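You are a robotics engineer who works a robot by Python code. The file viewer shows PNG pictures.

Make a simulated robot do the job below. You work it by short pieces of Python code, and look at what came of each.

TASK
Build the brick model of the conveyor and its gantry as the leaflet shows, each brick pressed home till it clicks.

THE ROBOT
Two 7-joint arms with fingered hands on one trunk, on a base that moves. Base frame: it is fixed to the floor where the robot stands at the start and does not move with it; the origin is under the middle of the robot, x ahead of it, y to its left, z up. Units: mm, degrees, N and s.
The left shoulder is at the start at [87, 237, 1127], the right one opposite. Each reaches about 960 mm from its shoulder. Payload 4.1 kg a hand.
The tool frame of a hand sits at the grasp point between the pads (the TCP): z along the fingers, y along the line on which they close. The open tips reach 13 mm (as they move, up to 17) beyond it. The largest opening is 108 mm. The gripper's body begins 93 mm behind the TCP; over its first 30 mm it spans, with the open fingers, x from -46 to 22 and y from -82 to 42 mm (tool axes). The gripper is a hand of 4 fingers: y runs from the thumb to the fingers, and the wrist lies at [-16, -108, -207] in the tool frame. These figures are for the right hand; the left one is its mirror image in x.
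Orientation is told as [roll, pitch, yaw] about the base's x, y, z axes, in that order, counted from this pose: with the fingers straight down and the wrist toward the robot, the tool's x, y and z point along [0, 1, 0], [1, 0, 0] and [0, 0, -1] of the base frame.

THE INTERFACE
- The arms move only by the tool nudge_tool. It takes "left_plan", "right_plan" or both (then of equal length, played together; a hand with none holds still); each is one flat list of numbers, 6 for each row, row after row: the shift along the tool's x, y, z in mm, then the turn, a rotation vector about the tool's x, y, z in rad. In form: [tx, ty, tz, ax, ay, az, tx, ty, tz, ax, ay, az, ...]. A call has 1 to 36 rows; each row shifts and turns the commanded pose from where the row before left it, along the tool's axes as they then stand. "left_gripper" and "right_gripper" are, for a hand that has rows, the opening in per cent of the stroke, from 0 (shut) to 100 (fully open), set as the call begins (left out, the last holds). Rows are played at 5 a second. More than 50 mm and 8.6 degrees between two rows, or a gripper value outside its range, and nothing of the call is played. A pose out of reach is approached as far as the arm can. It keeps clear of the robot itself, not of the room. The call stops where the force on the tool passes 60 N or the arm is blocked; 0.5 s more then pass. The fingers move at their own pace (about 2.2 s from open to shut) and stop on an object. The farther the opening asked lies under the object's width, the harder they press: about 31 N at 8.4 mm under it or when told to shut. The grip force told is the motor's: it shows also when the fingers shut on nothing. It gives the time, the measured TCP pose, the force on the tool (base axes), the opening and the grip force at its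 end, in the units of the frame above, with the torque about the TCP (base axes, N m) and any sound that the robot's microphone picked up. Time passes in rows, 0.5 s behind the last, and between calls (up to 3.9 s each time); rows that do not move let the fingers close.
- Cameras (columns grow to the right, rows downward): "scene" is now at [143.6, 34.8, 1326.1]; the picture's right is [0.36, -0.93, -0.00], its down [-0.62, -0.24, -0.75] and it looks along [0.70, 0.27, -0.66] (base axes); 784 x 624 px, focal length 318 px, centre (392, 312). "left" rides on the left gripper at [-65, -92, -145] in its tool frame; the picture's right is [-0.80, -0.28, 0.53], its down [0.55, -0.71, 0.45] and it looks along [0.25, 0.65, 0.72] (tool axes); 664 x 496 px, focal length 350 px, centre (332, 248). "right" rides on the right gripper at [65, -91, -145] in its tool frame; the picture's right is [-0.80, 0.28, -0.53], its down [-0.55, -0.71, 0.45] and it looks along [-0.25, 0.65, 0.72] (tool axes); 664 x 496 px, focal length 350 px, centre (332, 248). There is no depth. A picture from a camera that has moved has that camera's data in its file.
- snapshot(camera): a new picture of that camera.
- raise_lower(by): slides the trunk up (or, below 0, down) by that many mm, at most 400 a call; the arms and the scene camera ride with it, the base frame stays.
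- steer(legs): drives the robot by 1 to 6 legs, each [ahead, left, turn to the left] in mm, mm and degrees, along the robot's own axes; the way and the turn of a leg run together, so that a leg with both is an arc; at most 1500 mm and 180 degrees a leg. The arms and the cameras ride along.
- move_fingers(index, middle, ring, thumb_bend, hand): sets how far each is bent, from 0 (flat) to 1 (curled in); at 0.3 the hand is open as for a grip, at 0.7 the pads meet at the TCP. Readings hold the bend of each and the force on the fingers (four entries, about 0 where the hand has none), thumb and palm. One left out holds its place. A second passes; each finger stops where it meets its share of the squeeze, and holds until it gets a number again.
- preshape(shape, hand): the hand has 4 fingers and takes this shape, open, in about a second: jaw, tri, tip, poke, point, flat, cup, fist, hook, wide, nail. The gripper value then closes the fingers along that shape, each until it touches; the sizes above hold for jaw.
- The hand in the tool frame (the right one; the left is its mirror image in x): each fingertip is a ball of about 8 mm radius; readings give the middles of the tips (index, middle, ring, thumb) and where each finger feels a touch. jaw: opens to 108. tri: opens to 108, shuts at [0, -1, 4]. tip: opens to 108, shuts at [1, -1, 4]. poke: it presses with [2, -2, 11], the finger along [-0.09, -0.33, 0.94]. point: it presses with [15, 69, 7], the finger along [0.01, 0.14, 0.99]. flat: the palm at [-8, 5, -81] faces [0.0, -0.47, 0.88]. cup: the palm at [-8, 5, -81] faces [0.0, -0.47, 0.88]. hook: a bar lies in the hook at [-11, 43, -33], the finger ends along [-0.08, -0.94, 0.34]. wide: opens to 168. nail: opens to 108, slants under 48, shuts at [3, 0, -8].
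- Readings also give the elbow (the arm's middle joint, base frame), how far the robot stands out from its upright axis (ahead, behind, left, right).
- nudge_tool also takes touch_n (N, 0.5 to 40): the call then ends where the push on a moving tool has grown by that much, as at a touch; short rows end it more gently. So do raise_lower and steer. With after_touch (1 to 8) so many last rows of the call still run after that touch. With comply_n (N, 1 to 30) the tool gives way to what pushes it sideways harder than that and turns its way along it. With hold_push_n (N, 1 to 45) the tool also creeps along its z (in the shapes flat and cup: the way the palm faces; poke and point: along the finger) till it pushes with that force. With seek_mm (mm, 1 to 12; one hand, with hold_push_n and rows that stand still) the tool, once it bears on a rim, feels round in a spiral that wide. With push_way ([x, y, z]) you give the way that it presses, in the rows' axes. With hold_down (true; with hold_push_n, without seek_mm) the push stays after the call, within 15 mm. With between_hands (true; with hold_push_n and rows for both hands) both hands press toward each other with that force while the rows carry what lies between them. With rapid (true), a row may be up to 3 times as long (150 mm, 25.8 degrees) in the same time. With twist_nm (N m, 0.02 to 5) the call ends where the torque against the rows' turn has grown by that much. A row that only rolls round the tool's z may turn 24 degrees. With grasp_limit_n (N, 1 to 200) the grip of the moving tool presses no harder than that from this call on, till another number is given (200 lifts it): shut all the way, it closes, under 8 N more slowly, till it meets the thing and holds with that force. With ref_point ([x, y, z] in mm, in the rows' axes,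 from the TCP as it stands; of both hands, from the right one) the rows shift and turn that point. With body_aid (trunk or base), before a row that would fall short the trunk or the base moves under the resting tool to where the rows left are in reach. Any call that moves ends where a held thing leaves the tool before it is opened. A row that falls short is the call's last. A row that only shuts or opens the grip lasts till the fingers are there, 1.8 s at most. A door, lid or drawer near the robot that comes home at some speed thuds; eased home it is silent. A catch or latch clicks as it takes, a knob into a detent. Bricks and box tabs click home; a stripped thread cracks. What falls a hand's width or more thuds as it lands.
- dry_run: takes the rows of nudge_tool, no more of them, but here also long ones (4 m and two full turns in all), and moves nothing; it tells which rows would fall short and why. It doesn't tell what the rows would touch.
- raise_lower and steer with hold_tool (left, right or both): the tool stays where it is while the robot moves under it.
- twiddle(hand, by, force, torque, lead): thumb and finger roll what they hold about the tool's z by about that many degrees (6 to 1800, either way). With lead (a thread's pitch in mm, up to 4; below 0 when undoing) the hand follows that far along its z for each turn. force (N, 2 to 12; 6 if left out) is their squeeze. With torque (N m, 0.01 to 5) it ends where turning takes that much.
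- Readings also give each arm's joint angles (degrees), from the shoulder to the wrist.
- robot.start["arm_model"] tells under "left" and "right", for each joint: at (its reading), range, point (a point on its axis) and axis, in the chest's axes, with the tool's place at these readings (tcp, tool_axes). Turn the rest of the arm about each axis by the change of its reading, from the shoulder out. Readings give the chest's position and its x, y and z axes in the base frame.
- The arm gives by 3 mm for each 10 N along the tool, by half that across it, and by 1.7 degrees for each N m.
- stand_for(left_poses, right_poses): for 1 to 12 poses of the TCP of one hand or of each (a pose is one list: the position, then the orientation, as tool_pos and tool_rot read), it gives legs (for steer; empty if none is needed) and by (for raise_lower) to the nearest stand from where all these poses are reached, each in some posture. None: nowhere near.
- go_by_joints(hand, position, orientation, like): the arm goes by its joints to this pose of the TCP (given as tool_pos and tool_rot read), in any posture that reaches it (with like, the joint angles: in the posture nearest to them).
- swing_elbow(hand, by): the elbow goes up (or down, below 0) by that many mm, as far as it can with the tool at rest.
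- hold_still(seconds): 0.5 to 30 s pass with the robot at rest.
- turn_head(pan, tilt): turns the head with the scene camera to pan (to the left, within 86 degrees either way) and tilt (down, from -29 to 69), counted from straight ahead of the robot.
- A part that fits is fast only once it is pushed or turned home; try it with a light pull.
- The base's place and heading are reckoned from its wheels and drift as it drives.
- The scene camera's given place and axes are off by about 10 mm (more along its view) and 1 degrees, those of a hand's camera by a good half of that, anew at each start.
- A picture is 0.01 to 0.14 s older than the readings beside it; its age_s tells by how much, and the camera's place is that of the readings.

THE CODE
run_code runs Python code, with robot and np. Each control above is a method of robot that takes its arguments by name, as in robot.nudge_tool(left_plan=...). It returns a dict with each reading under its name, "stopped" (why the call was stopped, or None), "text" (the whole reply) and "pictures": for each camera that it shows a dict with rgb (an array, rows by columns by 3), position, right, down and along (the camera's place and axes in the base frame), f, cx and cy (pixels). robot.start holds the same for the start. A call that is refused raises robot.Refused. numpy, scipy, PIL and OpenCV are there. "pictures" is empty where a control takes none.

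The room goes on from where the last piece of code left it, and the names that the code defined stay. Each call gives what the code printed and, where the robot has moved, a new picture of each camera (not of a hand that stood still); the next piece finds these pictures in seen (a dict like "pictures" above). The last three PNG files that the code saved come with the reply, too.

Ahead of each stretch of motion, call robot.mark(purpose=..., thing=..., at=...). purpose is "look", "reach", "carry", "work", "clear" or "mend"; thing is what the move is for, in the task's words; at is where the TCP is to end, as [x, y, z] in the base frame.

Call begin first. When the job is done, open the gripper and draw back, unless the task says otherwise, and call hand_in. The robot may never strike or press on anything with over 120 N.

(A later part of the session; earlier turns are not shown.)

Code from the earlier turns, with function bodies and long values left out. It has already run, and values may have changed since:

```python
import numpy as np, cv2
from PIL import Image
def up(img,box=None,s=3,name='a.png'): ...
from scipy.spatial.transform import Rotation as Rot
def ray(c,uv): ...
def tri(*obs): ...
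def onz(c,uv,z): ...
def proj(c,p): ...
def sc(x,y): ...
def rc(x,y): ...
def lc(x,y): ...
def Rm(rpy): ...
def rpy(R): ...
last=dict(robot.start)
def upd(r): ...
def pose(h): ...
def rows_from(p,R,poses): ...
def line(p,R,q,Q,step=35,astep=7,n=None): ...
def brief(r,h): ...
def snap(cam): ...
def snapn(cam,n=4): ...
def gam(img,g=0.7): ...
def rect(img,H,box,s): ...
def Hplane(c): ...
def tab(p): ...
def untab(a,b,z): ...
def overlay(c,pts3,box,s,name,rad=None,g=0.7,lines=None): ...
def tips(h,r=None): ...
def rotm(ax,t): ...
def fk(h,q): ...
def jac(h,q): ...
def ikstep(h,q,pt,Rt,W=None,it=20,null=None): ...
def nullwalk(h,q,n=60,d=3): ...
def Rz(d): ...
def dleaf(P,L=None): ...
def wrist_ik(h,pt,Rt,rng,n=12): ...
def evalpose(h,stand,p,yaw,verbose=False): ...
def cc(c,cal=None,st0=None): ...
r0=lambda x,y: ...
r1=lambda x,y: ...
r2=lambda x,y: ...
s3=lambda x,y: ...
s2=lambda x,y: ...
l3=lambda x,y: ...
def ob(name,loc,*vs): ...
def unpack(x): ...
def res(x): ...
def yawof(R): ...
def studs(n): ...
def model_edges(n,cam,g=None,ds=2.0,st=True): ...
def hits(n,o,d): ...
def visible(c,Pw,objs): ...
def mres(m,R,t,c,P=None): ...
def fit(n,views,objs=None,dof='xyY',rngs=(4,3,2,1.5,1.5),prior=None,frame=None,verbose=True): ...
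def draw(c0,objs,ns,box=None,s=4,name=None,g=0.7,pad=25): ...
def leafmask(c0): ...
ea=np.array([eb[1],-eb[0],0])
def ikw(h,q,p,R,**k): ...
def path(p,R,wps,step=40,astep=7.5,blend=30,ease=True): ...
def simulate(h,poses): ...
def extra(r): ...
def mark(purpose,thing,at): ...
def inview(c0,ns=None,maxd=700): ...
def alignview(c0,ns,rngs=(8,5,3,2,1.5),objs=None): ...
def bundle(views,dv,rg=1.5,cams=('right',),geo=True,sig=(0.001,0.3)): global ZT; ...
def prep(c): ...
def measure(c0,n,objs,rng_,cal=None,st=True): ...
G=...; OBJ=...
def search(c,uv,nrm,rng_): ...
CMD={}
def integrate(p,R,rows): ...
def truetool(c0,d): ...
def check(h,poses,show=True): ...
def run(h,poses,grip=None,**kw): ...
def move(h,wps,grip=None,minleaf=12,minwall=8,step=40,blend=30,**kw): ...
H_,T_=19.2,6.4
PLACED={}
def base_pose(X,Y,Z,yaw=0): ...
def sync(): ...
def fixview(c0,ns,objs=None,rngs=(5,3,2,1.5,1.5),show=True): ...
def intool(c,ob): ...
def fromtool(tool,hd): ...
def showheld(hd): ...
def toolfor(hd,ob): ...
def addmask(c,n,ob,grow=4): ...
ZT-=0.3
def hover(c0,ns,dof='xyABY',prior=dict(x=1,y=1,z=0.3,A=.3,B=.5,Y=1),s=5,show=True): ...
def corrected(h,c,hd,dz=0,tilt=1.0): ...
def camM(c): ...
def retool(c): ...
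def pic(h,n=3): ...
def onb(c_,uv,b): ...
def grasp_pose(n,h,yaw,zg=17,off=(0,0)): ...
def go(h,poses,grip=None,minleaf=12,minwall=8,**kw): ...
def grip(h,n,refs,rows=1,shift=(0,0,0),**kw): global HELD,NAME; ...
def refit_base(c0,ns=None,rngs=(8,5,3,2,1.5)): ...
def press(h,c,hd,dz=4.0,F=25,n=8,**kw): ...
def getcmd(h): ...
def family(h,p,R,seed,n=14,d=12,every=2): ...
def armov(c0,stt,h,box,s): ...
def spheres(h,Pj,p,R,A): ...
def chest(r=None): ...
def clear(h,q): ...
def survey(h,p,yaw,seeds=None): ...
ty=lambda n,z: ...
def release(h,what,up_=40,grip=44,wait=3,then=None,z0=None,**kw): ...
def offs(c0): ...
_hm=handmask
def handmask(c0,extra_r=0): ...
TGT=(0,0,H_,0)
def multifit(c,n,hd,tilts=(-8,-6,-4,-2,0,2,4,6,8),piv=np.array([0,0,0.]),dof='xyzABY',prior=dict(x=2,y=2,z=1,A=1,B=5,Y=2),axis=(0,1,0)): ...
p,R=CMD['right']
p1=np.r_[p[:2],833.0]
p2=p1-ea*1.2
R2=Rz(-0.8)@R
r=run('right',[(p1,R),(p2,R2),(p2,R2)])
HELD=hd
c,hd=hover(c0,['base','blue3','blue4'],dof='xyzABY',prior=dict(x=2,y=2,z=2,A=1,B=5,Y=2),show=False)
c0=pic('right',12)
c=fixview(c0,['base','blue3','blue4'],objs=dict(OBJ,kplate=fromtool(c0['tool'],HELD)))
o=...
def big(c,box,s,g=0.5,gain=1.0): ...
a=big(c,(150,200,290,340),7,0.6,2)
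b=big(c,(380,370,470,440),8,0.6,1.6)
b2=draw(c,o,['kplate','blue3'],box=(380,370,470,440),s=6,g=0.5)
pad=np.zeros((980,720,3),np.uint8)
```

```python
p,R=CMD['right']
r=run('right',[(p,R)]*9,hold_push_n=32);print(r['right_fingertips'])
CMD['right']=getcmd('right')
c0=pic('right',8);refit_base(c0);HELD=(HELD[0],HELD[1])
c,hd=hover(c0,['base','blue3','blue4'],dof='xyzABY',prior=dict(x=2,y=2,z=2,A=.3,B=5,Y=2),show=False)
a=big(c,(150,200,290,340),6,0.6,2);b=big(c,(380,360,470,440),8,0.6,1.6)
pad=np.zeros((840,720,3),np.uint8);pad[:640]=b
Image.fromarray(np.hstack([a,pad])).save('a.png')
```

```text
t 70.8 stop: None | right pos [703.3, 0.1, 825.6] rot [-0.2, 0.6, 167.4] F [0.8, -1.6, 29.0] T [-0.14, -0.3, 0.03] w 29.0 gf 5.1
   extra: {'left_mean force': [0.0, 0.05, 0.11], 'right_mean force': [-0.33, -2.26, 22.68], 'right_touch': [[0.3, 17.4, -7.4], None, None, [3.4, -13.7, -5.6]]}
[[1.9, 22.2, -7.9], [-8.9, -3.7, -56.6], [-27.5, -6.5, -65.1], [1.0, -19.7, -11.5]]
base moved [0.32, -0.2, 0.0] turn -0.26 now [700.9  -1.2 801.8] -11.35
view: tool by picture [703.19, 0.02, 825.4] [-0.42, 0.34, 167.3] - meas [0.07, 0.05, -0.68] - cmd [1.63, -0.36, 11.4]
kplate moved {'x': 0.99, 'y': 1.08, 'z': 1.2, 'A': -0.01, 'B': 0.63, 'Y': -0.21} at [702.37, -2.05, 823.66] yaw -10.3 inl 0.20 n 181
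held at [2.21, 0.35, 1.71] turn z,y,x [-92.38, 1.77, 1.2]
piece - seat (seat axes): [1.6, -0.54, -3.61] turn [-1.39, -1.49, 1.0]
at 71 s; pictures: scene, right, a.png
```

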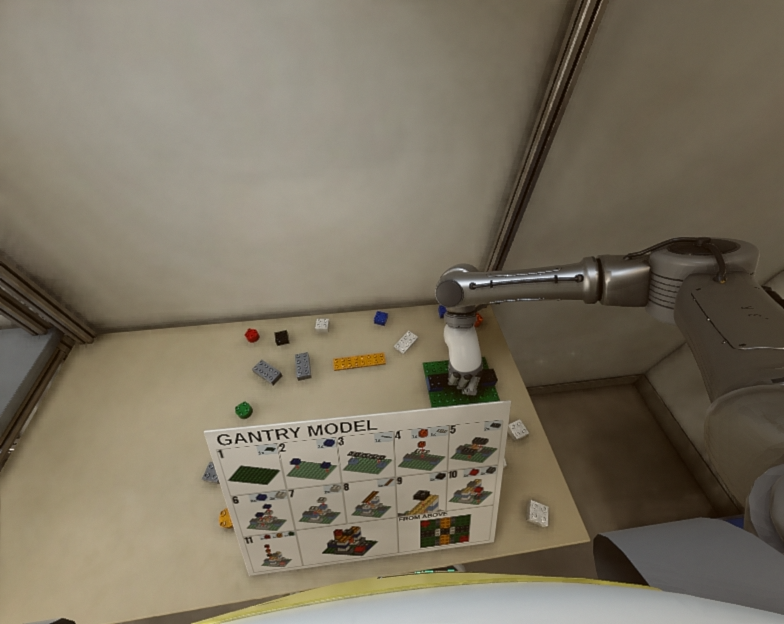

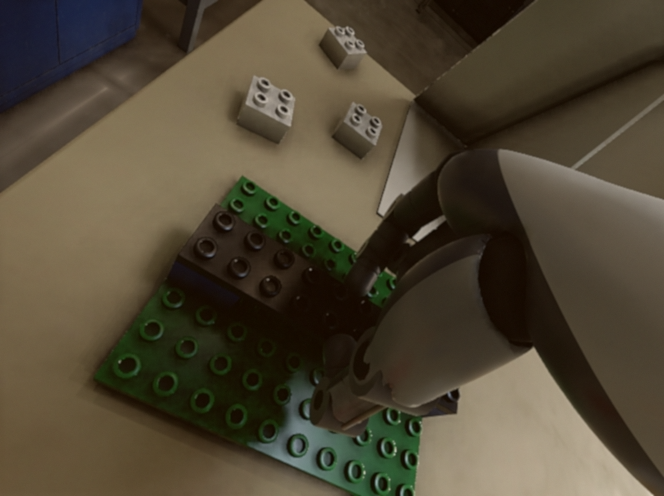

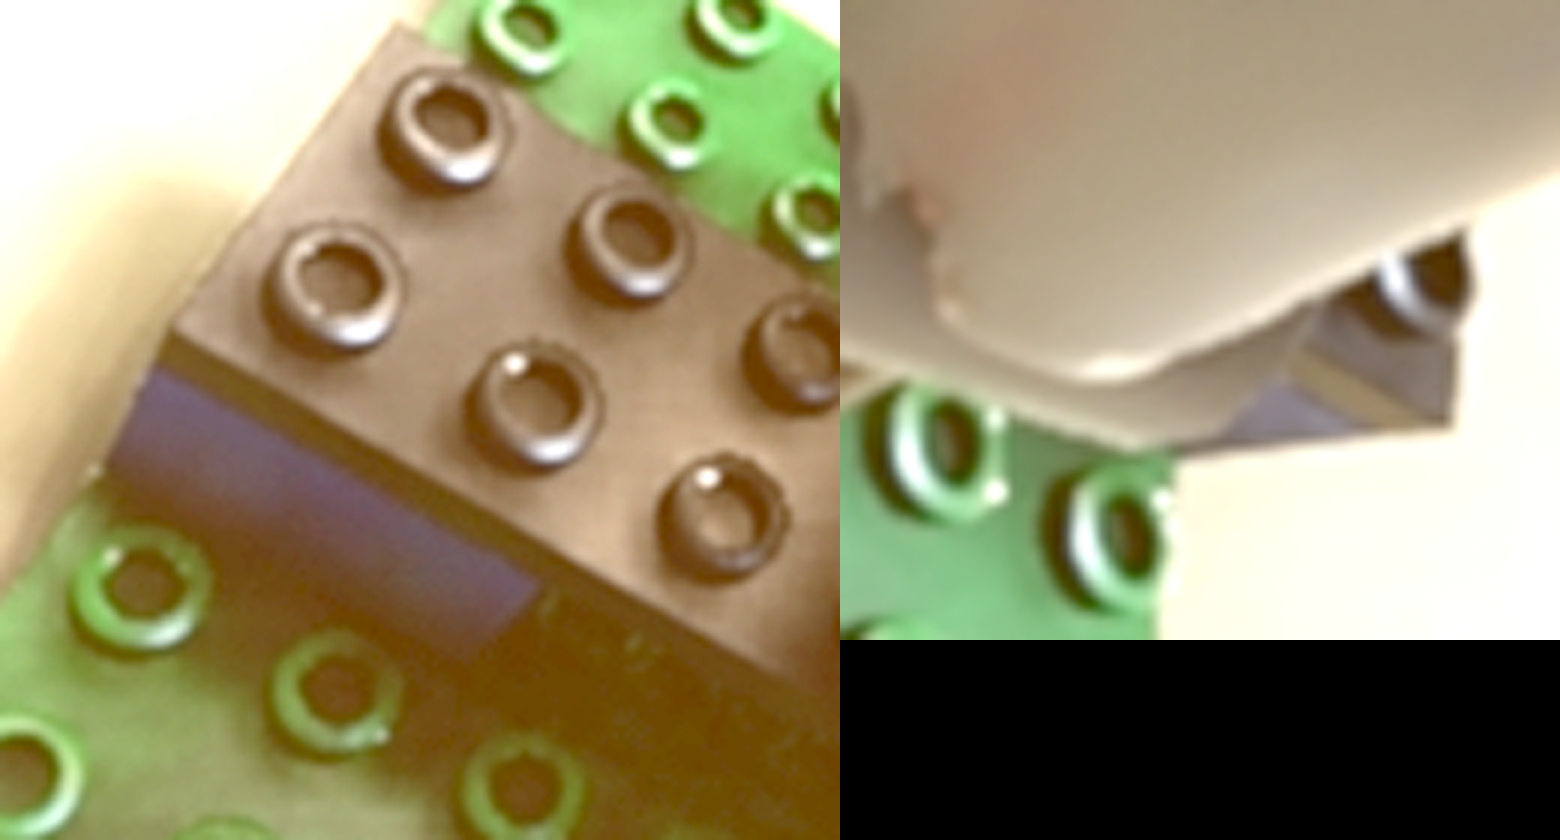

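```python
def seatfit(c0,n,tgt,refs,dof='xyzABY',prior=dict(x=2,y=2,z=2,A=1,B=1,Y=2),name=None,rngs=(3,2,1.5,1.5)):
    o=dict(OBJ);o[n]=base_pose(*tgt);c=fixview(c0,refs,objs=o,show=False)
    fit(n,[c],objs=o,dof=dof,prior=prior,frame=OBJ['base'][0],rngs=rngs)
    Rt,tt=base_pose(*tgt);print('   off seat',(Rt.T@(o[n][1]-tt)).round(2).tolist(),np.degrees(Rot.from_matrix(Rt.T@o[n][0]).as_rotvec()).round(2).tolist())
    if name:draw(c,o,[n],s=4,name=name,g=0.5)
    return c,o
c,o=seatfit(c0,'kplate',TGT,['base','blue3','blue4'],name='a.png')
c,o=seatfit(c0,'kplate',TGT,['base','blue3','blue4'],dof='zA')
print(r['text'][-600:])
```

```text
kplate moved {'x': 1.04, 'y': -0.09, 'z': 1.5, 'A': -0.96, 'B': 0.07, 'Y': 0.48} at [701.9, -1.56, 828.77] yaw -10.9 inl 0.51 n 277
   off seat [1.03, -0.14, 1.5] [-0.96, 0.07, 0.48]
kplate moved {'z': -0.13, 'A': 0.23} at [700.91, -1.2, 827.14] yaw -11.3 inl 0.36 n 271
   off seat [0.0, 0.01, -0.13] [0.23, 0.0, -0.0]
1.9, 22.2, -7.9], [-8.9, -3.7, -56.6], [-27.5, -6.5, -65.1], [1.0, -19.7, -11.5]]
right_touch: [[0.3, 17.4, -7.4], -, -, [3.4, -13.7, -5.6]]
right_joint angles: [58.5, 49.4, -84.4, 102.3, 102.0, -83.5, -118.3]
right_elbow: [582.8, -209.8, 1199.6]
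right joints allow a turn about the tool's z of: [270.0, -130.0]
trunk travel left (down, up): [-812.0, 128.0]
robot x, y, heading: [296.9, 308.9, -10.8]
stands out: [625.0, 289.0, 665.0, 531.0]
chest position: [298.3, 315.4, 1306.2]
chest axes: [[0.9818, -0.1899, -0.0011], [0.1899, 0.9818, -0.0021], [0.0015, 0.0019, 1.0]]
head pan, tilt: [-7.9, 52.1]
at 71 s; pictures: a.png
```

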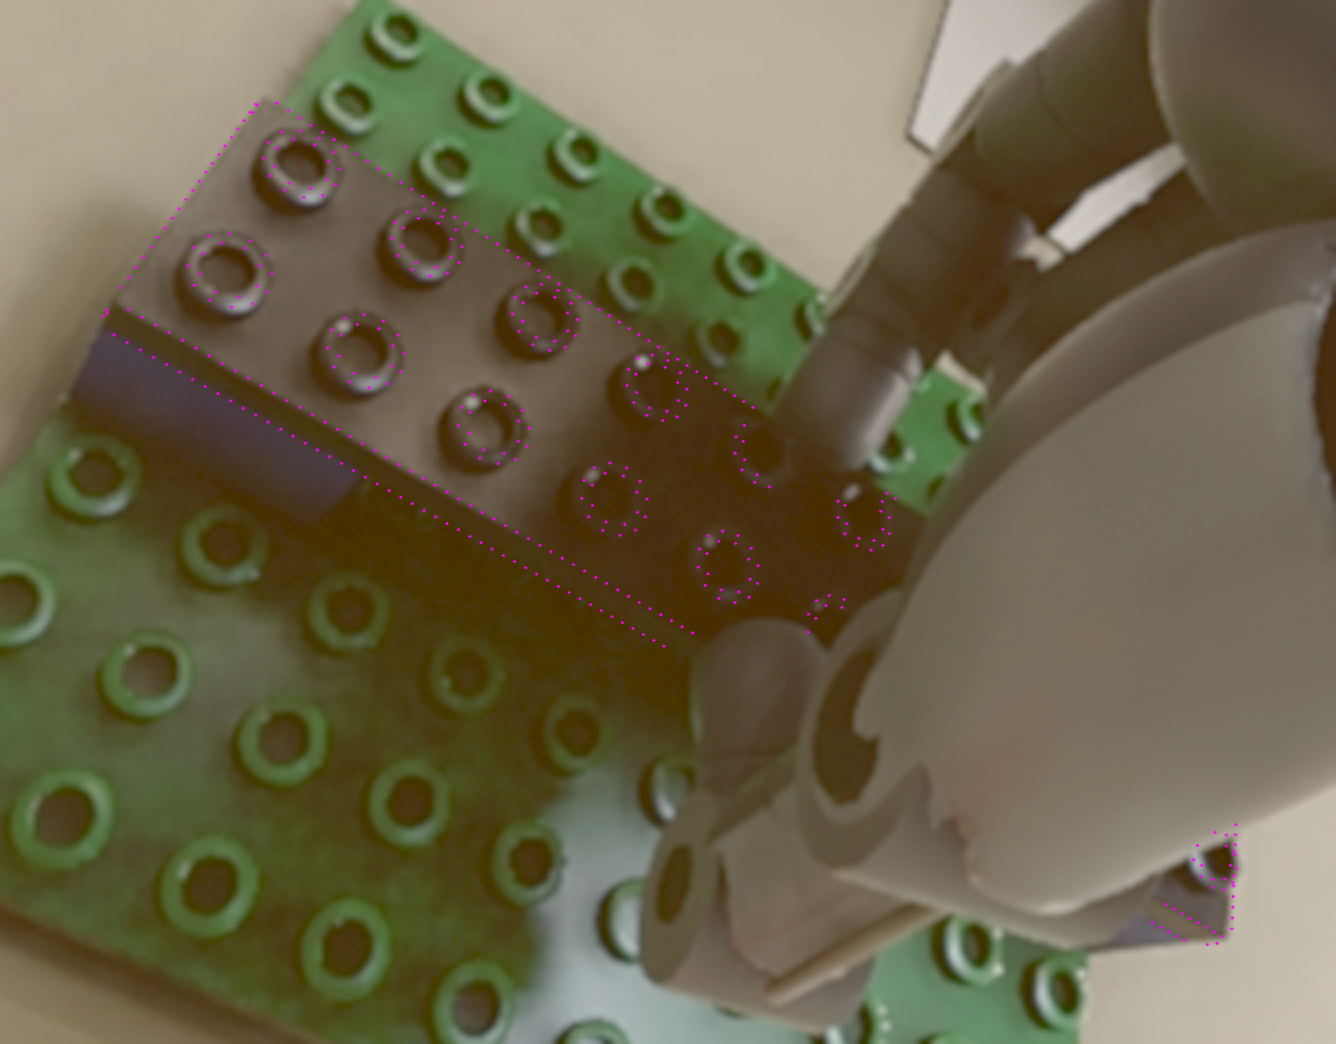

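```python
PLACED['kplate']=TGT;sync();NAME=None
r=release('right','black 2x10 plate (step 3)',24,grip=38,wait=3,grasp_limit_n=200)
print(r['text'][-300:])
c0=pic('right',8);refit_base(c0)
c,o=seatfit(c0,'kplate',TGT,['base','blue3','blue4'],dof='zA')
Image.fromarray(big(c0,(120,200,480,496),4,0.6,1.6)).save('a.png')
```

```text
rows 5 ik True leaf 117 (row 0, part 21) wall 99 end elbow [ 583. -210. 1216.] q [  60.   51.  -83.  104.  104.  -85. -117.] | short: None
t 72.3 stop: None | right pos [701.4, 1.7, 852.1] rot [0.0, 0.2, 167.4] F [0.6, 1.0, -1.1] T [0.02, 0.05, 0.02] w 41.8 gf 0.1
   extra: {'right_touch': [None, None, None, [-4.1, -21.0, -3.2]]}
   real clear [119.  21. 102.] elbow [582.7, -217.5, 1213.9] q [60.0, 51.3, -82.9, 105.7, 104.1, -85.2, -116.3]
 [260.0, -130.0]
trunk travel left (down, up): [-812.0, 128.0]
robot x, y, heading: [296.8, 308.9, -10.9]
stands out: [625.0, 289.0, 663.0, 538.0]
chest position: [300.8, 313.2, 1305.5]
chest axes: [[0.9818, -0.19, -0.003], [0.19, 0.9818, -0.0011], [0.0032, 0.0005, 1.0]]
head pan, tilt: [-7.9, 52.1]
base moved [0.35, 1.9, 0.0] turn -1.83 now [701.3   0.7 801.8] -13.18
kplate moved {'z': 2.33, 'A': 1.5} at [701.28, 0.77, 829.6] yaw -13.2 inl 0.16 n 141
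   off seat [-0.0, 0.08, 2.33] [1.5, -0.0, 0.0]
at 72 s; pictures: scene, right, a.png
```

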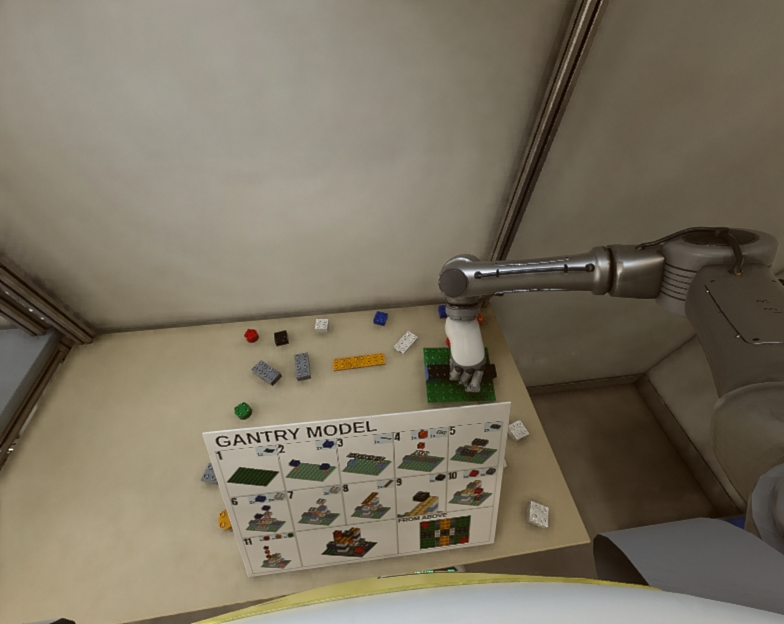

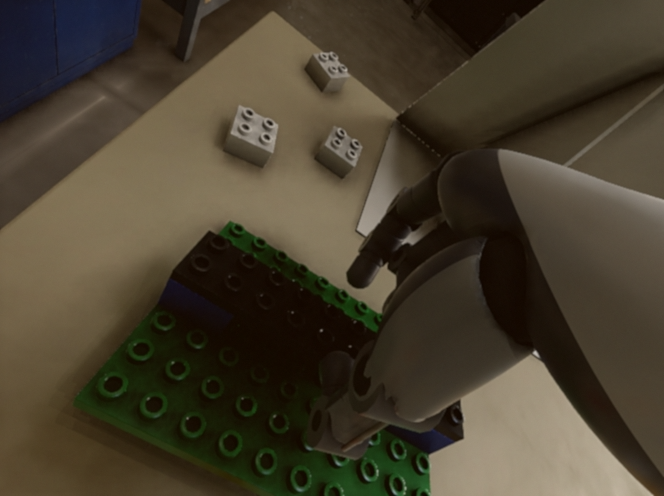

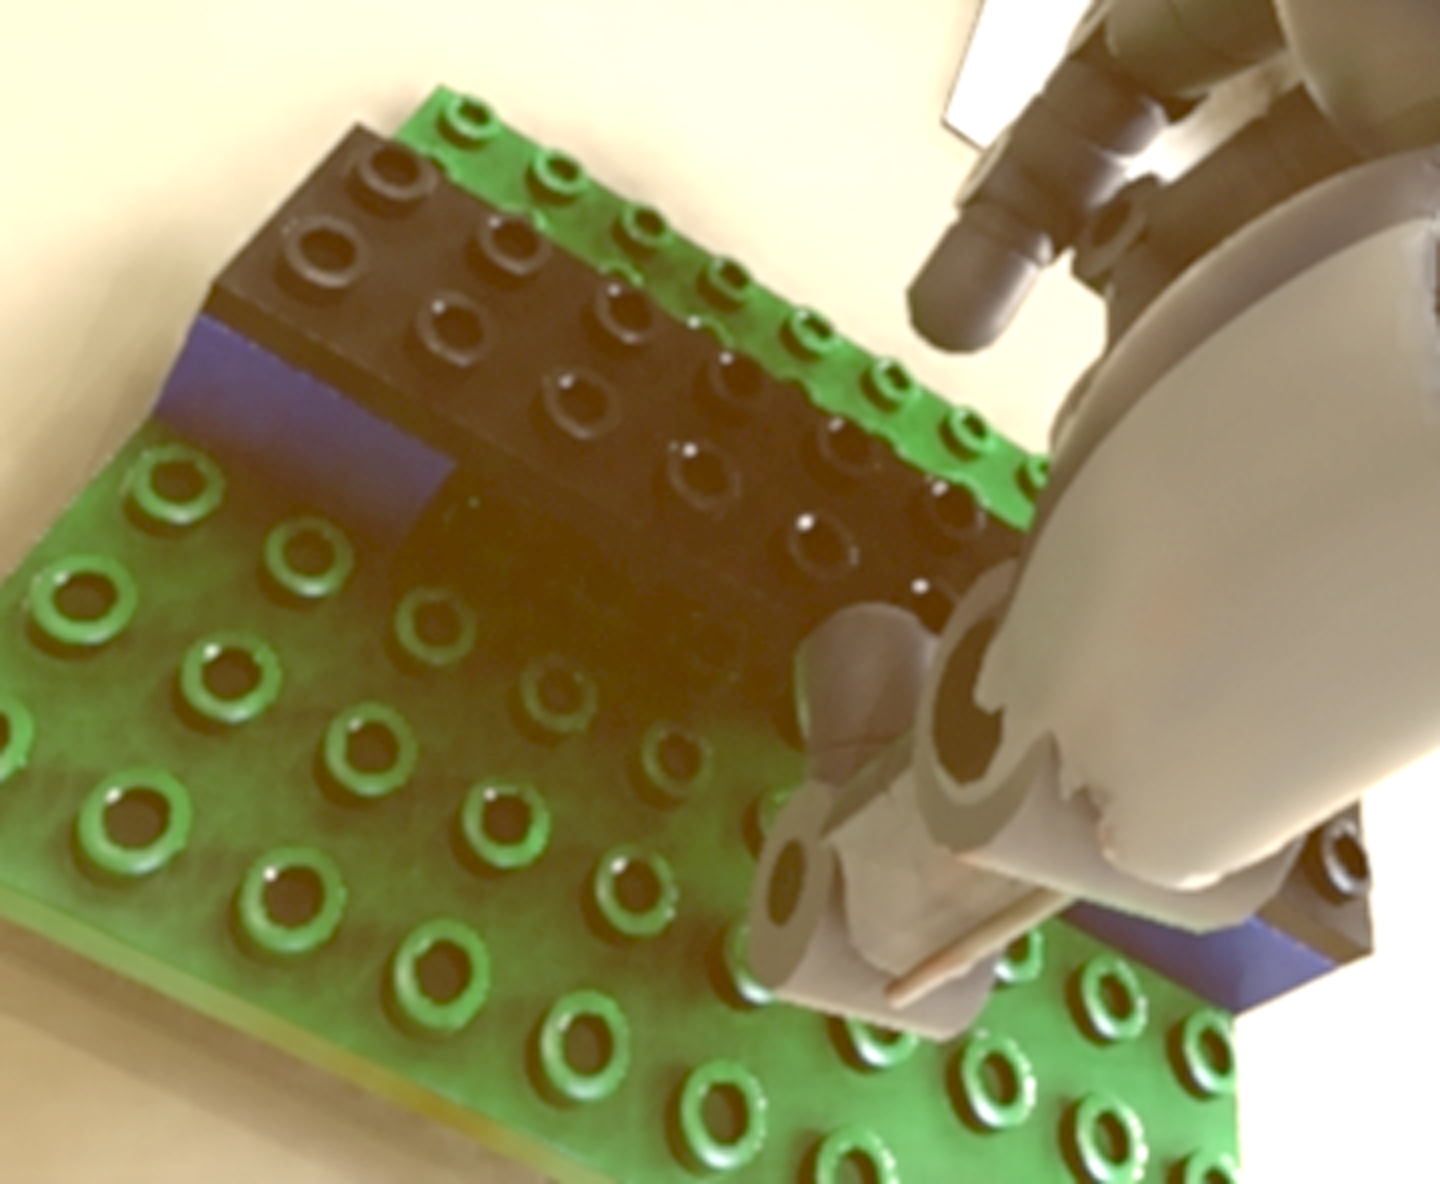

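```python
c0['mask']=handmask(dict(c0,w=30))|_hm(c0)
# stud middles of the baseplate, back rows, as seen
zz=G['TB']+3.5
bp=lambda x,y:(120+x/4,200+y/4)
obj=np.array([[56,-56,zz],[56,-40,zz],[56,-24,zz],[56,-8,zz],[56,8,zz],[40,-72,zz],[40,-56,zz],[40,-40,zz],[24,-72,zz],[24,-56,zz],[-56,-72,zz],[-56,-56,zz],[-56,-24,zz],[-56,8,zz],[8,-72,zz+25.6],[-8,-72,zz+25.6],[8,72,zz+25.6]])
img=np.array([bp(135,817),bp(293,897),bp(443,972),bp(587,1043),bp(727,1115),bp(82,597),bp(230,675),bp(370,748),bp(176,483),bp(310,555),bp(473,117),bp(561,171),bp(730,277),bp(893,379),bp(322,251),bp(395,171),bp(1350,860)])
c=cc(c0);K=np.array([[c['f'],0,c['cx']],[0,c['f'],c['cy']],[0,0,1]])
ok,rv,tv=cv2.solvePnP(obj,img,K,None,flags=cv2.SOLVEPNP_SQPNP);ok,rv,tv=cv2.solvePnP(obj,img,K,None,rv,tv,True)
print(np.abs(cv2.projectPoints(obj,rv,tv,K,None)[0][:,0]-img).max(1))
M=camM(c);Rw=M@cv2.Rodrigues(rv)[0];tw=M@tv.ravel()+c['position'];print(tw,Rot.from_matrix(Rw).as_euler('xyz',degrees=True))
for nm,q in [('front L',(-64,80,0)),('front R',(-64,-80,0)),('back L',(64,80,0)),('back R',(64,-80,0))]:print(nm,tw+Rw@q)
p,R=c0['tool']
for nm,q in [('plate back bottom',(16,0,25.5)),('plate back top',(16,0,31.9)),('plate front top',(-16,0,31.9))]:print(nm,R.T@(tw+Rw@q-p))
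print(last['right_fingertips'],last['right_finger forces'])
```

```text
[0.4 0.3 0.2 0.5 0.5 0.4 0.1 0.2 0.2 0.4 0.3 0.2 0.5 0.5 1.2 0.5 1.1]
[717.7  -0.1 824.5] [  4.2 -15.5 -15.6]
front L [678.2  93.7 813.1]
front R [638.4 -60.8 801.8]
back L [797.   60.6 847.3]
back R [757.2 -93.9 836. ]
plate back bottom [ -0.1 -23.7  -1.5]
plate back top [  0.3 -22.   -7.6]
plate front top [-1.3  8.8  0.8]
[[1.0, 28.4, -7.3], [-8.9, -3.7, -56.6], [-27.5, -6.5, -65.1], [-1.1, -28.3, -10.3]] [0.0, 0.1, 0.0, 0.0, 1.9, 0.0]
at 72 s; pictures: none, as the robot has not moved
```

```python
p,R=CMD['right'];print(p)
q=np.r_[p[:2],823.5]
mark('mend','the model, tipped by the thumb nail',q)
r=run('right',line(p,R,q,R,n=9)+[(q,R)],touch_n=6);print(r['right_fingertips'],r['right_finger forces'])
CMD['right']=getcmd('right')
c0=pic('right',8);c0['mask']=handmask(dict(c0,w=30))|_hm(c0)
Image.fromarray(big(c0,(80,160,480,496),3.5,0.6,1.5)).save('a.png')
```

```text
[701.6   0.4 850.4]
t 74.9 stop: None | right pos [700.4, 0.5, 824.2] rot [0.1, 0.0, 167.2] F [1.4, 0.5, 0.0] T [0.0, -0.01, -0.01] w 40.6 gf 0.2
   extra: {'right_touch': [None, None, None, [-3.1, -16.5, -6.3]]}
[[1.0, 28.4, -7.3], [-8.9, -3.7, -56.6], [-27.5, -6.5, -65.1], [-0.3, -23.3, -12.9]] [0.0, 0.0, 0.0, 0.1, 8.5, 0.1]
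at 75 s; pictures: scene, right, a.png
```

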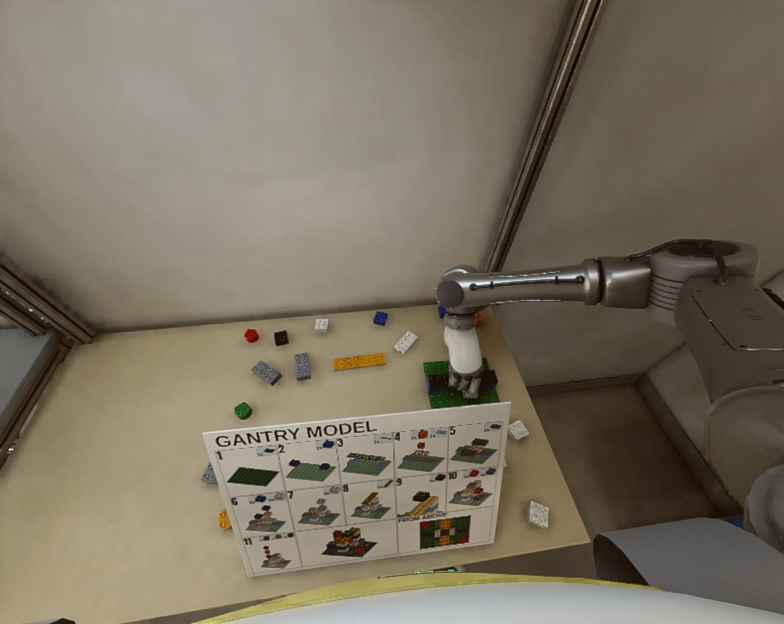

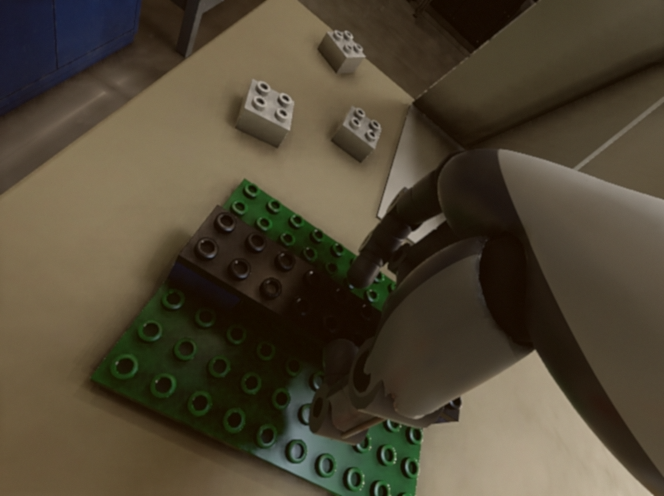

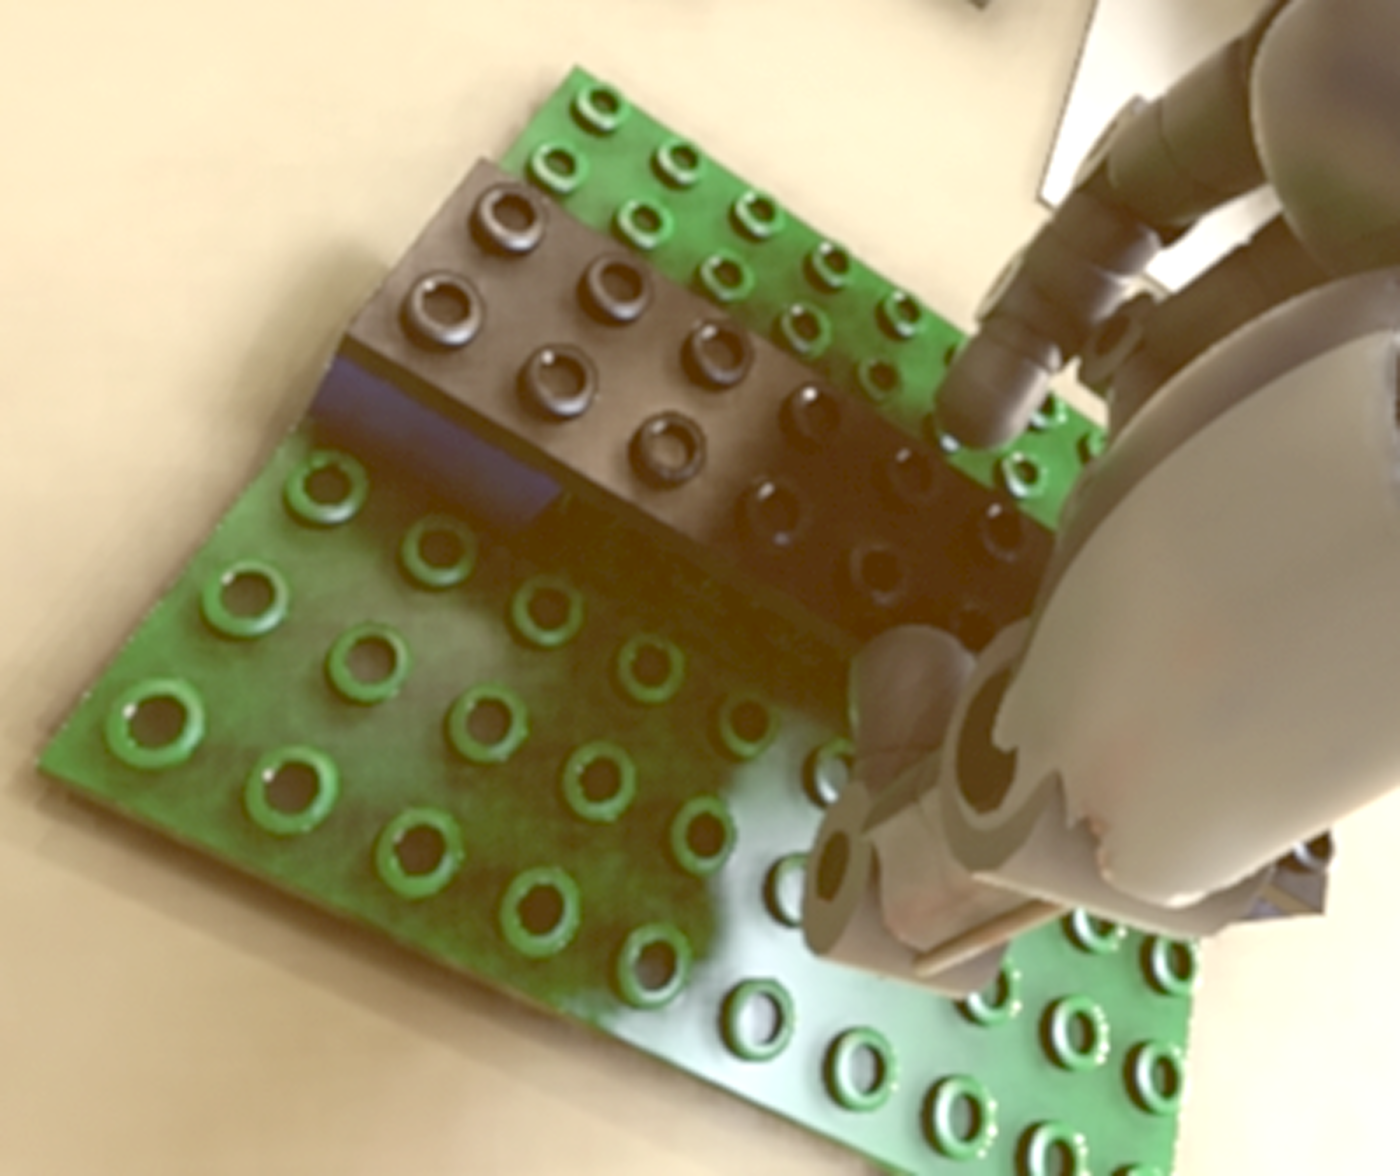

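```python
print(last['right_bend'])
OBJ['base']=(Rz(-11.5),np.array([701.,-0.5,ZT]));sync()
c=fixview(c0,['base','blue4','kplate'],rngs=(12,8,5,3,2,1.5));p0,R0_=c0['tool'];p,R=c['tool'];Q=R0_@R.T
print('model turn',np.degrees(Rot.from_matrix(Q).as_rotvec()),'plate in tool',intool(c,OBJ['kplate'])[1])
p,R=CMD['right'];q=p+[0,0,2]
r=run('right',[(p,R),(p,R),(q,R),(q,R),(q,R)],grip=62);print(r['right_fingertips'],r['right_finger forces'],r['right_bend'])
c0=pic('right',8)
```

```text
[0.61, 0.97, 0.98, 0.34]
view: tool by picture [700.95, 0.68, 824.61] [-0.42, -0.22, 168.12] - meas [1.45, 0.91, -0.58] - cmd [-0.61, 0.36, 1.61]
model turn [-0.6 -0.1 -0.8] plate in tool [ 1.1 -0.3 -2.7]
t 76.8 stop: None | right pos [700.7, -0.1, 826.1] rot [0.0, 0.0, 167.2] F [0.1, 0.3, 0.1] T [-0.02, -0.01, -0.01] w 67.2 gf 0.0
   extra: {'left_mean force': [0.02, -0.26, -0.01], 'right_mean force': [-0.08, -0.15, 0.14]}
[[-0.1, 40.7, 2.0], [-9.1, -3.7, -50.6], [-26.1, -7.6, -59.7], [-3.7, -40.6, 0.3]] [0.0, 0.0, 0.0, 0.0, 0.0, 0.0] [0.46, 0.93, 0.95, 0.43]
at 77 s; pictures: scene, right
```

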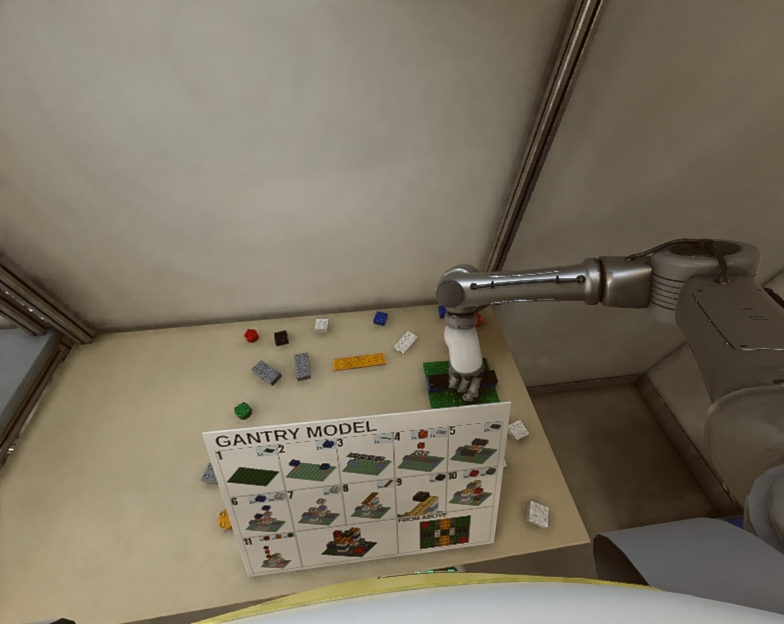

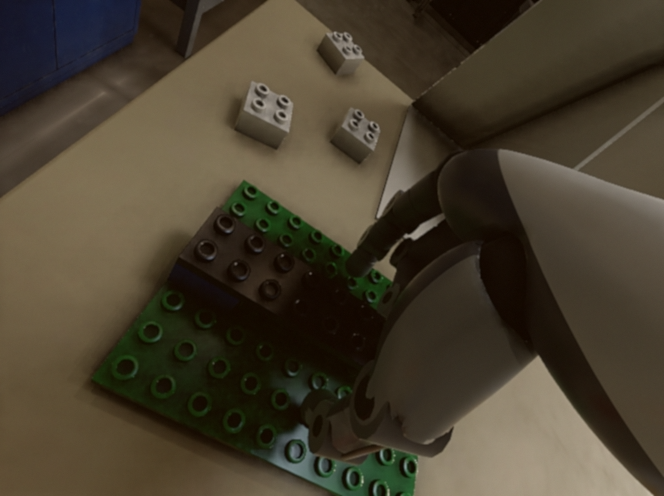

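```python
refit_base(c0)
p,R=CMD['right'];mark('clear','black 2x10 plate (step 3)',p+[0,0,34])
r=move('right',[(p+[0,0,34],R)],step=20)
r=upd(robot.preshape(shape='tri',hand='right'))
R=Rm([0,0,yawof(OBJ['base'][0])+180]);t=base_pose(0,-64,H_+T_+3.5+12)[1]
mark('work','black 2x10 plate (step 3)',t)
poses=path(*CMD['right'],[(t+[0,0,8],R)],step=10)
r=go('right',poses+[poses[-1]]*1,grip=0,grasp_limit_n=200);print(r['right_fingertips'])
c0=pic('right',4)
print(intool(fixview(c0,['base','blue4','kplate']),base_pose(0,-64,H_+T_))[1])
```

```text
base moved [-0.71, -0.66, 0.0] turn -0.82 now [700.3  -1.2 801.8] -12.32
rows 3 ik True leaf 118 (row 0, part 21) wall 98 end elbow [ 583. -216. 1218.] q [  60.   51.  -82.  105.  105.  -86. -116.] | short: None
t 77.8 stop: None | right pos [701.5, 1.0, 860.4] rot [0.0, 0.1, 167.2] F [-0.7, 0.3, 1.0] T [0.01, -0.03, 0.02] w 67.2 gf 0.2
   real clear [120.  21. 103.] elbow [581.4, -216.7, 1222.5] q [60.7, 52.1, -82.9, 106.8, 104.9, -85.4, -115.7]
rows 9 ik True leaf 125 (row 0, part 21) wall 99 end elbow [ 552. -245. 1233.] q [  59.   58.  -83.  105.  104.  -86. -124.] | short: None
t 81.0 stop: None | right pos [686.6, -63.3, 858.7] rot [0.0, -0.2, 167.8] F [0.4, 0.2, 0.2] T [-0.01, 0.04, 0.0] w 66.0 gf 0.0
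   real clear [153.  18. 106.] elbow [546.1, -248.1, 1234.4] q [58.4, 58.6, -82.5, 106.6, 104.1, -86.7, -123.1]
[[9.0, 61.1, 5.0], [-8.5, 26.3, 4.2], [-26.1, -7.6, -59.7], [-2.5, -35.4, 3.1]]
view: tool by picture [686.8, -64.44, 858.4] [-0.08, -0.52, 168.08] - meas [-0.47, 1.68, -0.47] - cmd [0.16, -0.75, 1.22]
[-0.7  0.1 24.7]
at 81 s; pictures: scene, right
```

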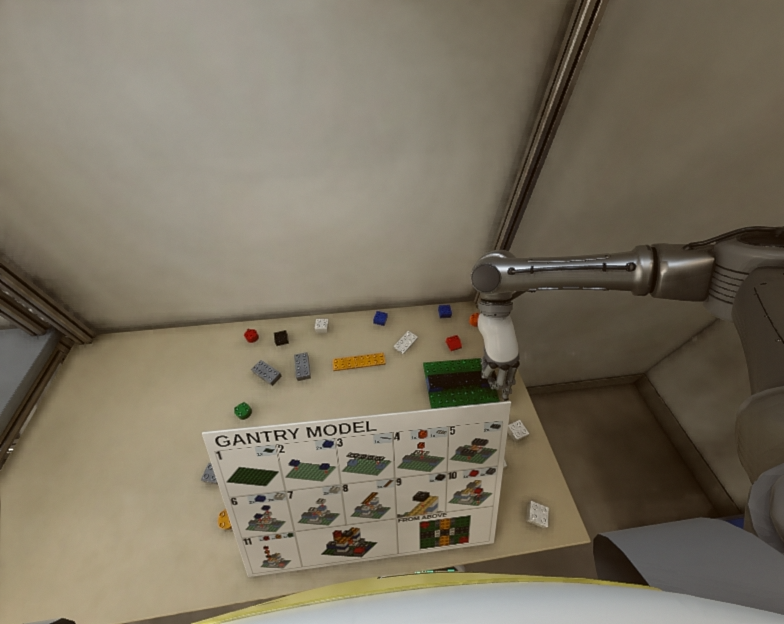

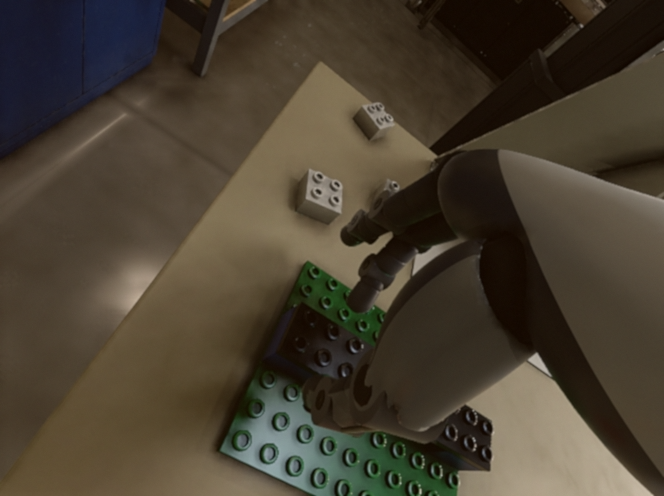

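```python
print(last['right_bend'],last['right_finger forces'],last['right_shape'])
p,R=CMD['right']
r=run('right',[(p,R)],grip=2);print(r['right_fingertips'],r['right_bend'],r['right_finger forces'])
```

```text
[0.3, 0.56, 0.95, 0.48] [0.0, 0.1, 0.0, 0.0, 0.0, 0.0] tri
t 87.6 stop: None | right pos [686.6, -63.3, 858.8] rot [0.0, -0.2, 167.8] F [-0.1, -0.6, 0.2] T [0.02, 0.0, 0.01] w 0.7 gf 0.1
   extra: {'left_mean force': [-0.02, -0.15, -0.01], 'right_mean force': [-0.02, -0.06, 0.15]}
[[9.6, 10.6, 4.6], [-9.3, 8.5, 4.2], [-27.5, -7.6, -59.3], [0.7, -9.5, 3.6]] [0.67, 0.69, 0.95, 0.71] [0.0, 0.1, 0.1, 0.0, 0.0, 0.0]
at 88 s; pictures: scene, right
```

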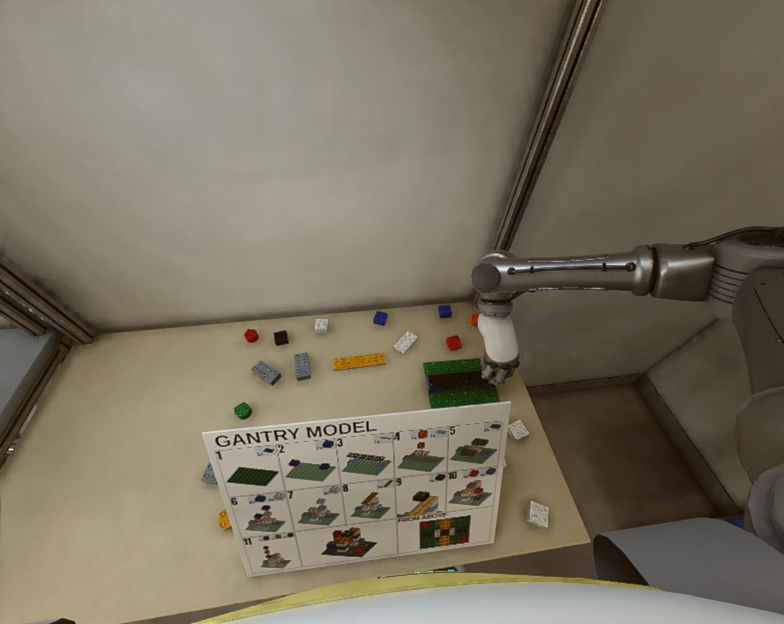

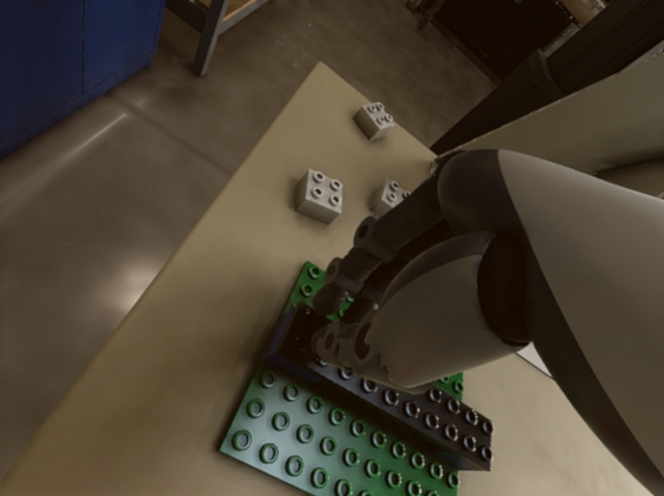

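```python
def topress(h,X,Y,Z,F=38,n=8,R=None,lift=8):
    """press with the shut tips on the studs whose base is at Z"""
    p0,R0_=CMD[h];R=R0_ if R is None else R;t=base_pose(X,Y,Z+3.5+12.3)[1]
    if np.linalg.norm((p0-t)[:2])>6:
        z=max(p0[2],t[2]+lift);wps=[(np.r_[p0[:2],z],R0_),(np.r_[t[:2],z],R),(t+[0,0,2],R)]
    else:wps=[(t+[0,0,2],R)]
    go(h,path(p0,R0_,wps,step=30,blend=8))
    r=run(h,[CMD[h]]*n,hold_push_n=F);print(r[h+'_fingertips']);CMD[h]=getcmd(h);return r
r=topress('right',0,-62,H_+T_)
c0=pic('right',6);refit_base(c0);c,o=seatfit(c0,'kplate',PLACED['kplate'],['base','blue3','blue4'],dof='zA')
```

```text
rows 1 ik True leaf 157 (row 0, part 10) wall 102 end elbow [ 552. -243. 1226.] q [  58.   57.  -83.  105.  104.  -86. -124.] | short: None
t 88.3 stop: None | right pos [687.5, -61.8, 854.2] rot [0.0, -0.2, 167.8] F [-0.2, 0.0, 0.5] T [0.02, -0.01, 0.01] w 0.3 gf 0.1
   real clear [155.  18. 105.] elbow [548.1, -244.8, 1227.0] q [58.1, 58.1, -82.6, 106.0, 103.8, -86.5, -123.1]
t 90.4 stop: None | right pos [684.5, -62.8, 848.1] rot [0.6, -0.6, 167.9] F [-9.3, -2.1, 35.7] T [-0.17, 0.43, 0.0] w 3.0 gf 0.1
   extra: {'left_mean force': [0.09, 0.21, 0.0], 'right_mean force': [-4.69, -1.07, 28.03], 'right_touch': [[6.9, 7.9, 11.7], [-10.9, 3.6, 11.3], None, [5.2, -7.2, 10.2]]}
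[[8.4, 7.2, 3.2], [-9.7, 5.7, 2.7], [-27.4, -8.5, -59.6], [2.0, -5.9, 2.2]]
base moved [0.11, -0.42, 0.0] turn -0.27 now [700.4  -1.6 801.8] -12.59
kplate moved {'z': -0.08, 'A': 0.77} at [700.41, -1.53, 827.19] yaw -12.6 inl 0.61 n 234
   off seat [0.0, 0.04, -0.08] [0.77, -0.0, -0.0]
at 90 s; pictures: scene, right
```

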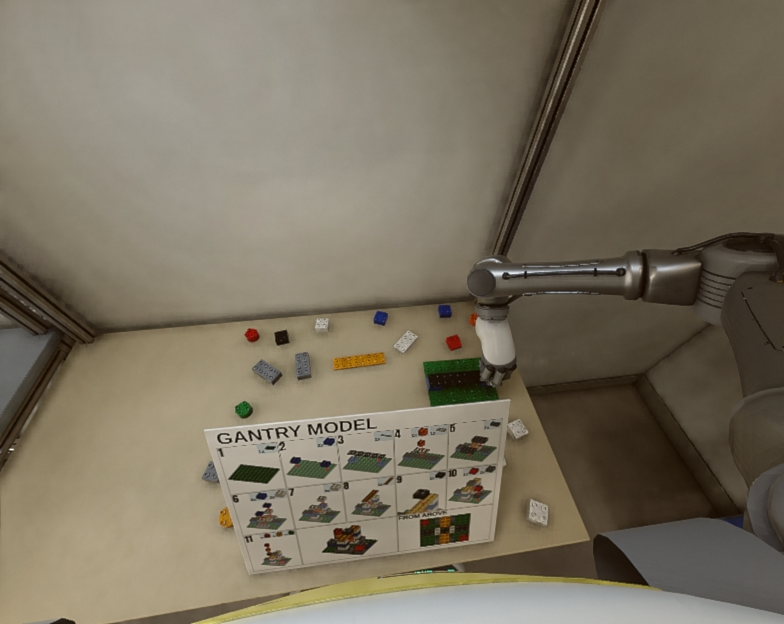

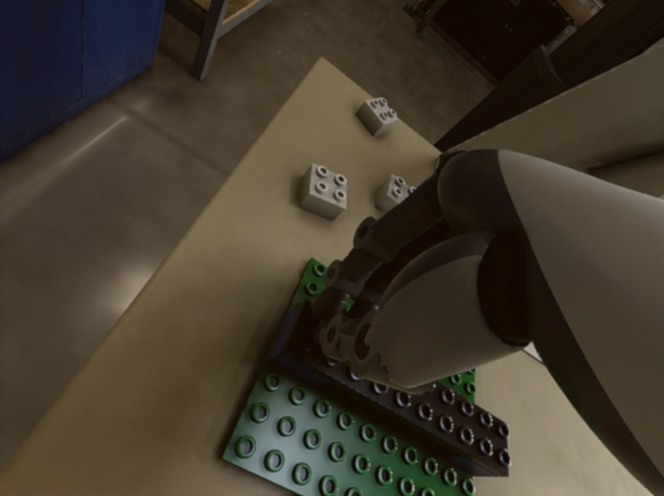

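```python
Image.fromarray(big(c0,(440,390,520,490),9,0.6,1.6)).save('a.png')
mark('work','black 2x10 plate (step 3)',base_pose(0,62,H_+T_+16)[1])
r=topress('right',0,63,H_+T_,F=38,n=10,lift=10)
c0=pic('right',6);refit_base(c0);c,o=seatfit(c0,'kplate',PLACED['kplate'],['base','blue3','blue4'],dof='zA')
```

```text
rows 7 ik True leaf 92 (row 6, part 21) wall 97 end elbow [ 608. -176. 1199.] q [  61.   44.  -82.  102.  104.  -86. -112.] | short: None
t 92.3 stop: None | right pos [713.9, 60.6, 850.5] rot [0.3, -0.2, 167.8] F [-0.8, -0.8, 3.7] T [-0.04, 0.05, 0.0] w 1.8 gf 0.1
   extra: {'right_touch': [[5.0, 8.9, 12.9], [-13.8, 6.4, 12.2], None, None]}
   real clear [ 89.  21. 100.] elbow [608.4, -181.3, 1196.9] q [60.9, 44.2, -81.9, 104.1, 104.0, -85.9, -110.6]
t 94.8 stop: None | right pos [713.5, 61.0, 848.6] rot [0.3, -0.3, 167.9] F [-1.6, -2.1, 36.6] T [-0.1, 0.33, 0.0] w 1.9 gf 0.1
   extra: {'left_mean force': [-0.02, 0.08, -0.05], 'right_mean force': [-3.74, -2.97, 33.15], 'right_touch': [[5.8, 9.5, 11.1], [-11.8, 6.4, 12.4], None, [2.2, -10.8, 12.7]], 'heard': 'click'}
[[8.3, 7.9, 4.0], [-8.5, 8.0, 3.6], [-27.3, -6.7, -60.1], [1.1, -8.5, 3.6]]
base moved [-0.9, 1.3, 0.0] turn 0.12 now [699.5  -0.3 801.8] -12.47
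kplate moved {'z': -0.04, 'A': -0.02} at [699.5, -0.28, 827.24] yaw -12.5 inl 0.52 n 457
   off seat [-0.0, -0.0, -0.04] [-0.02, 0.0, 0.0]
at 95 s; pictures: scene, right, a.png
```

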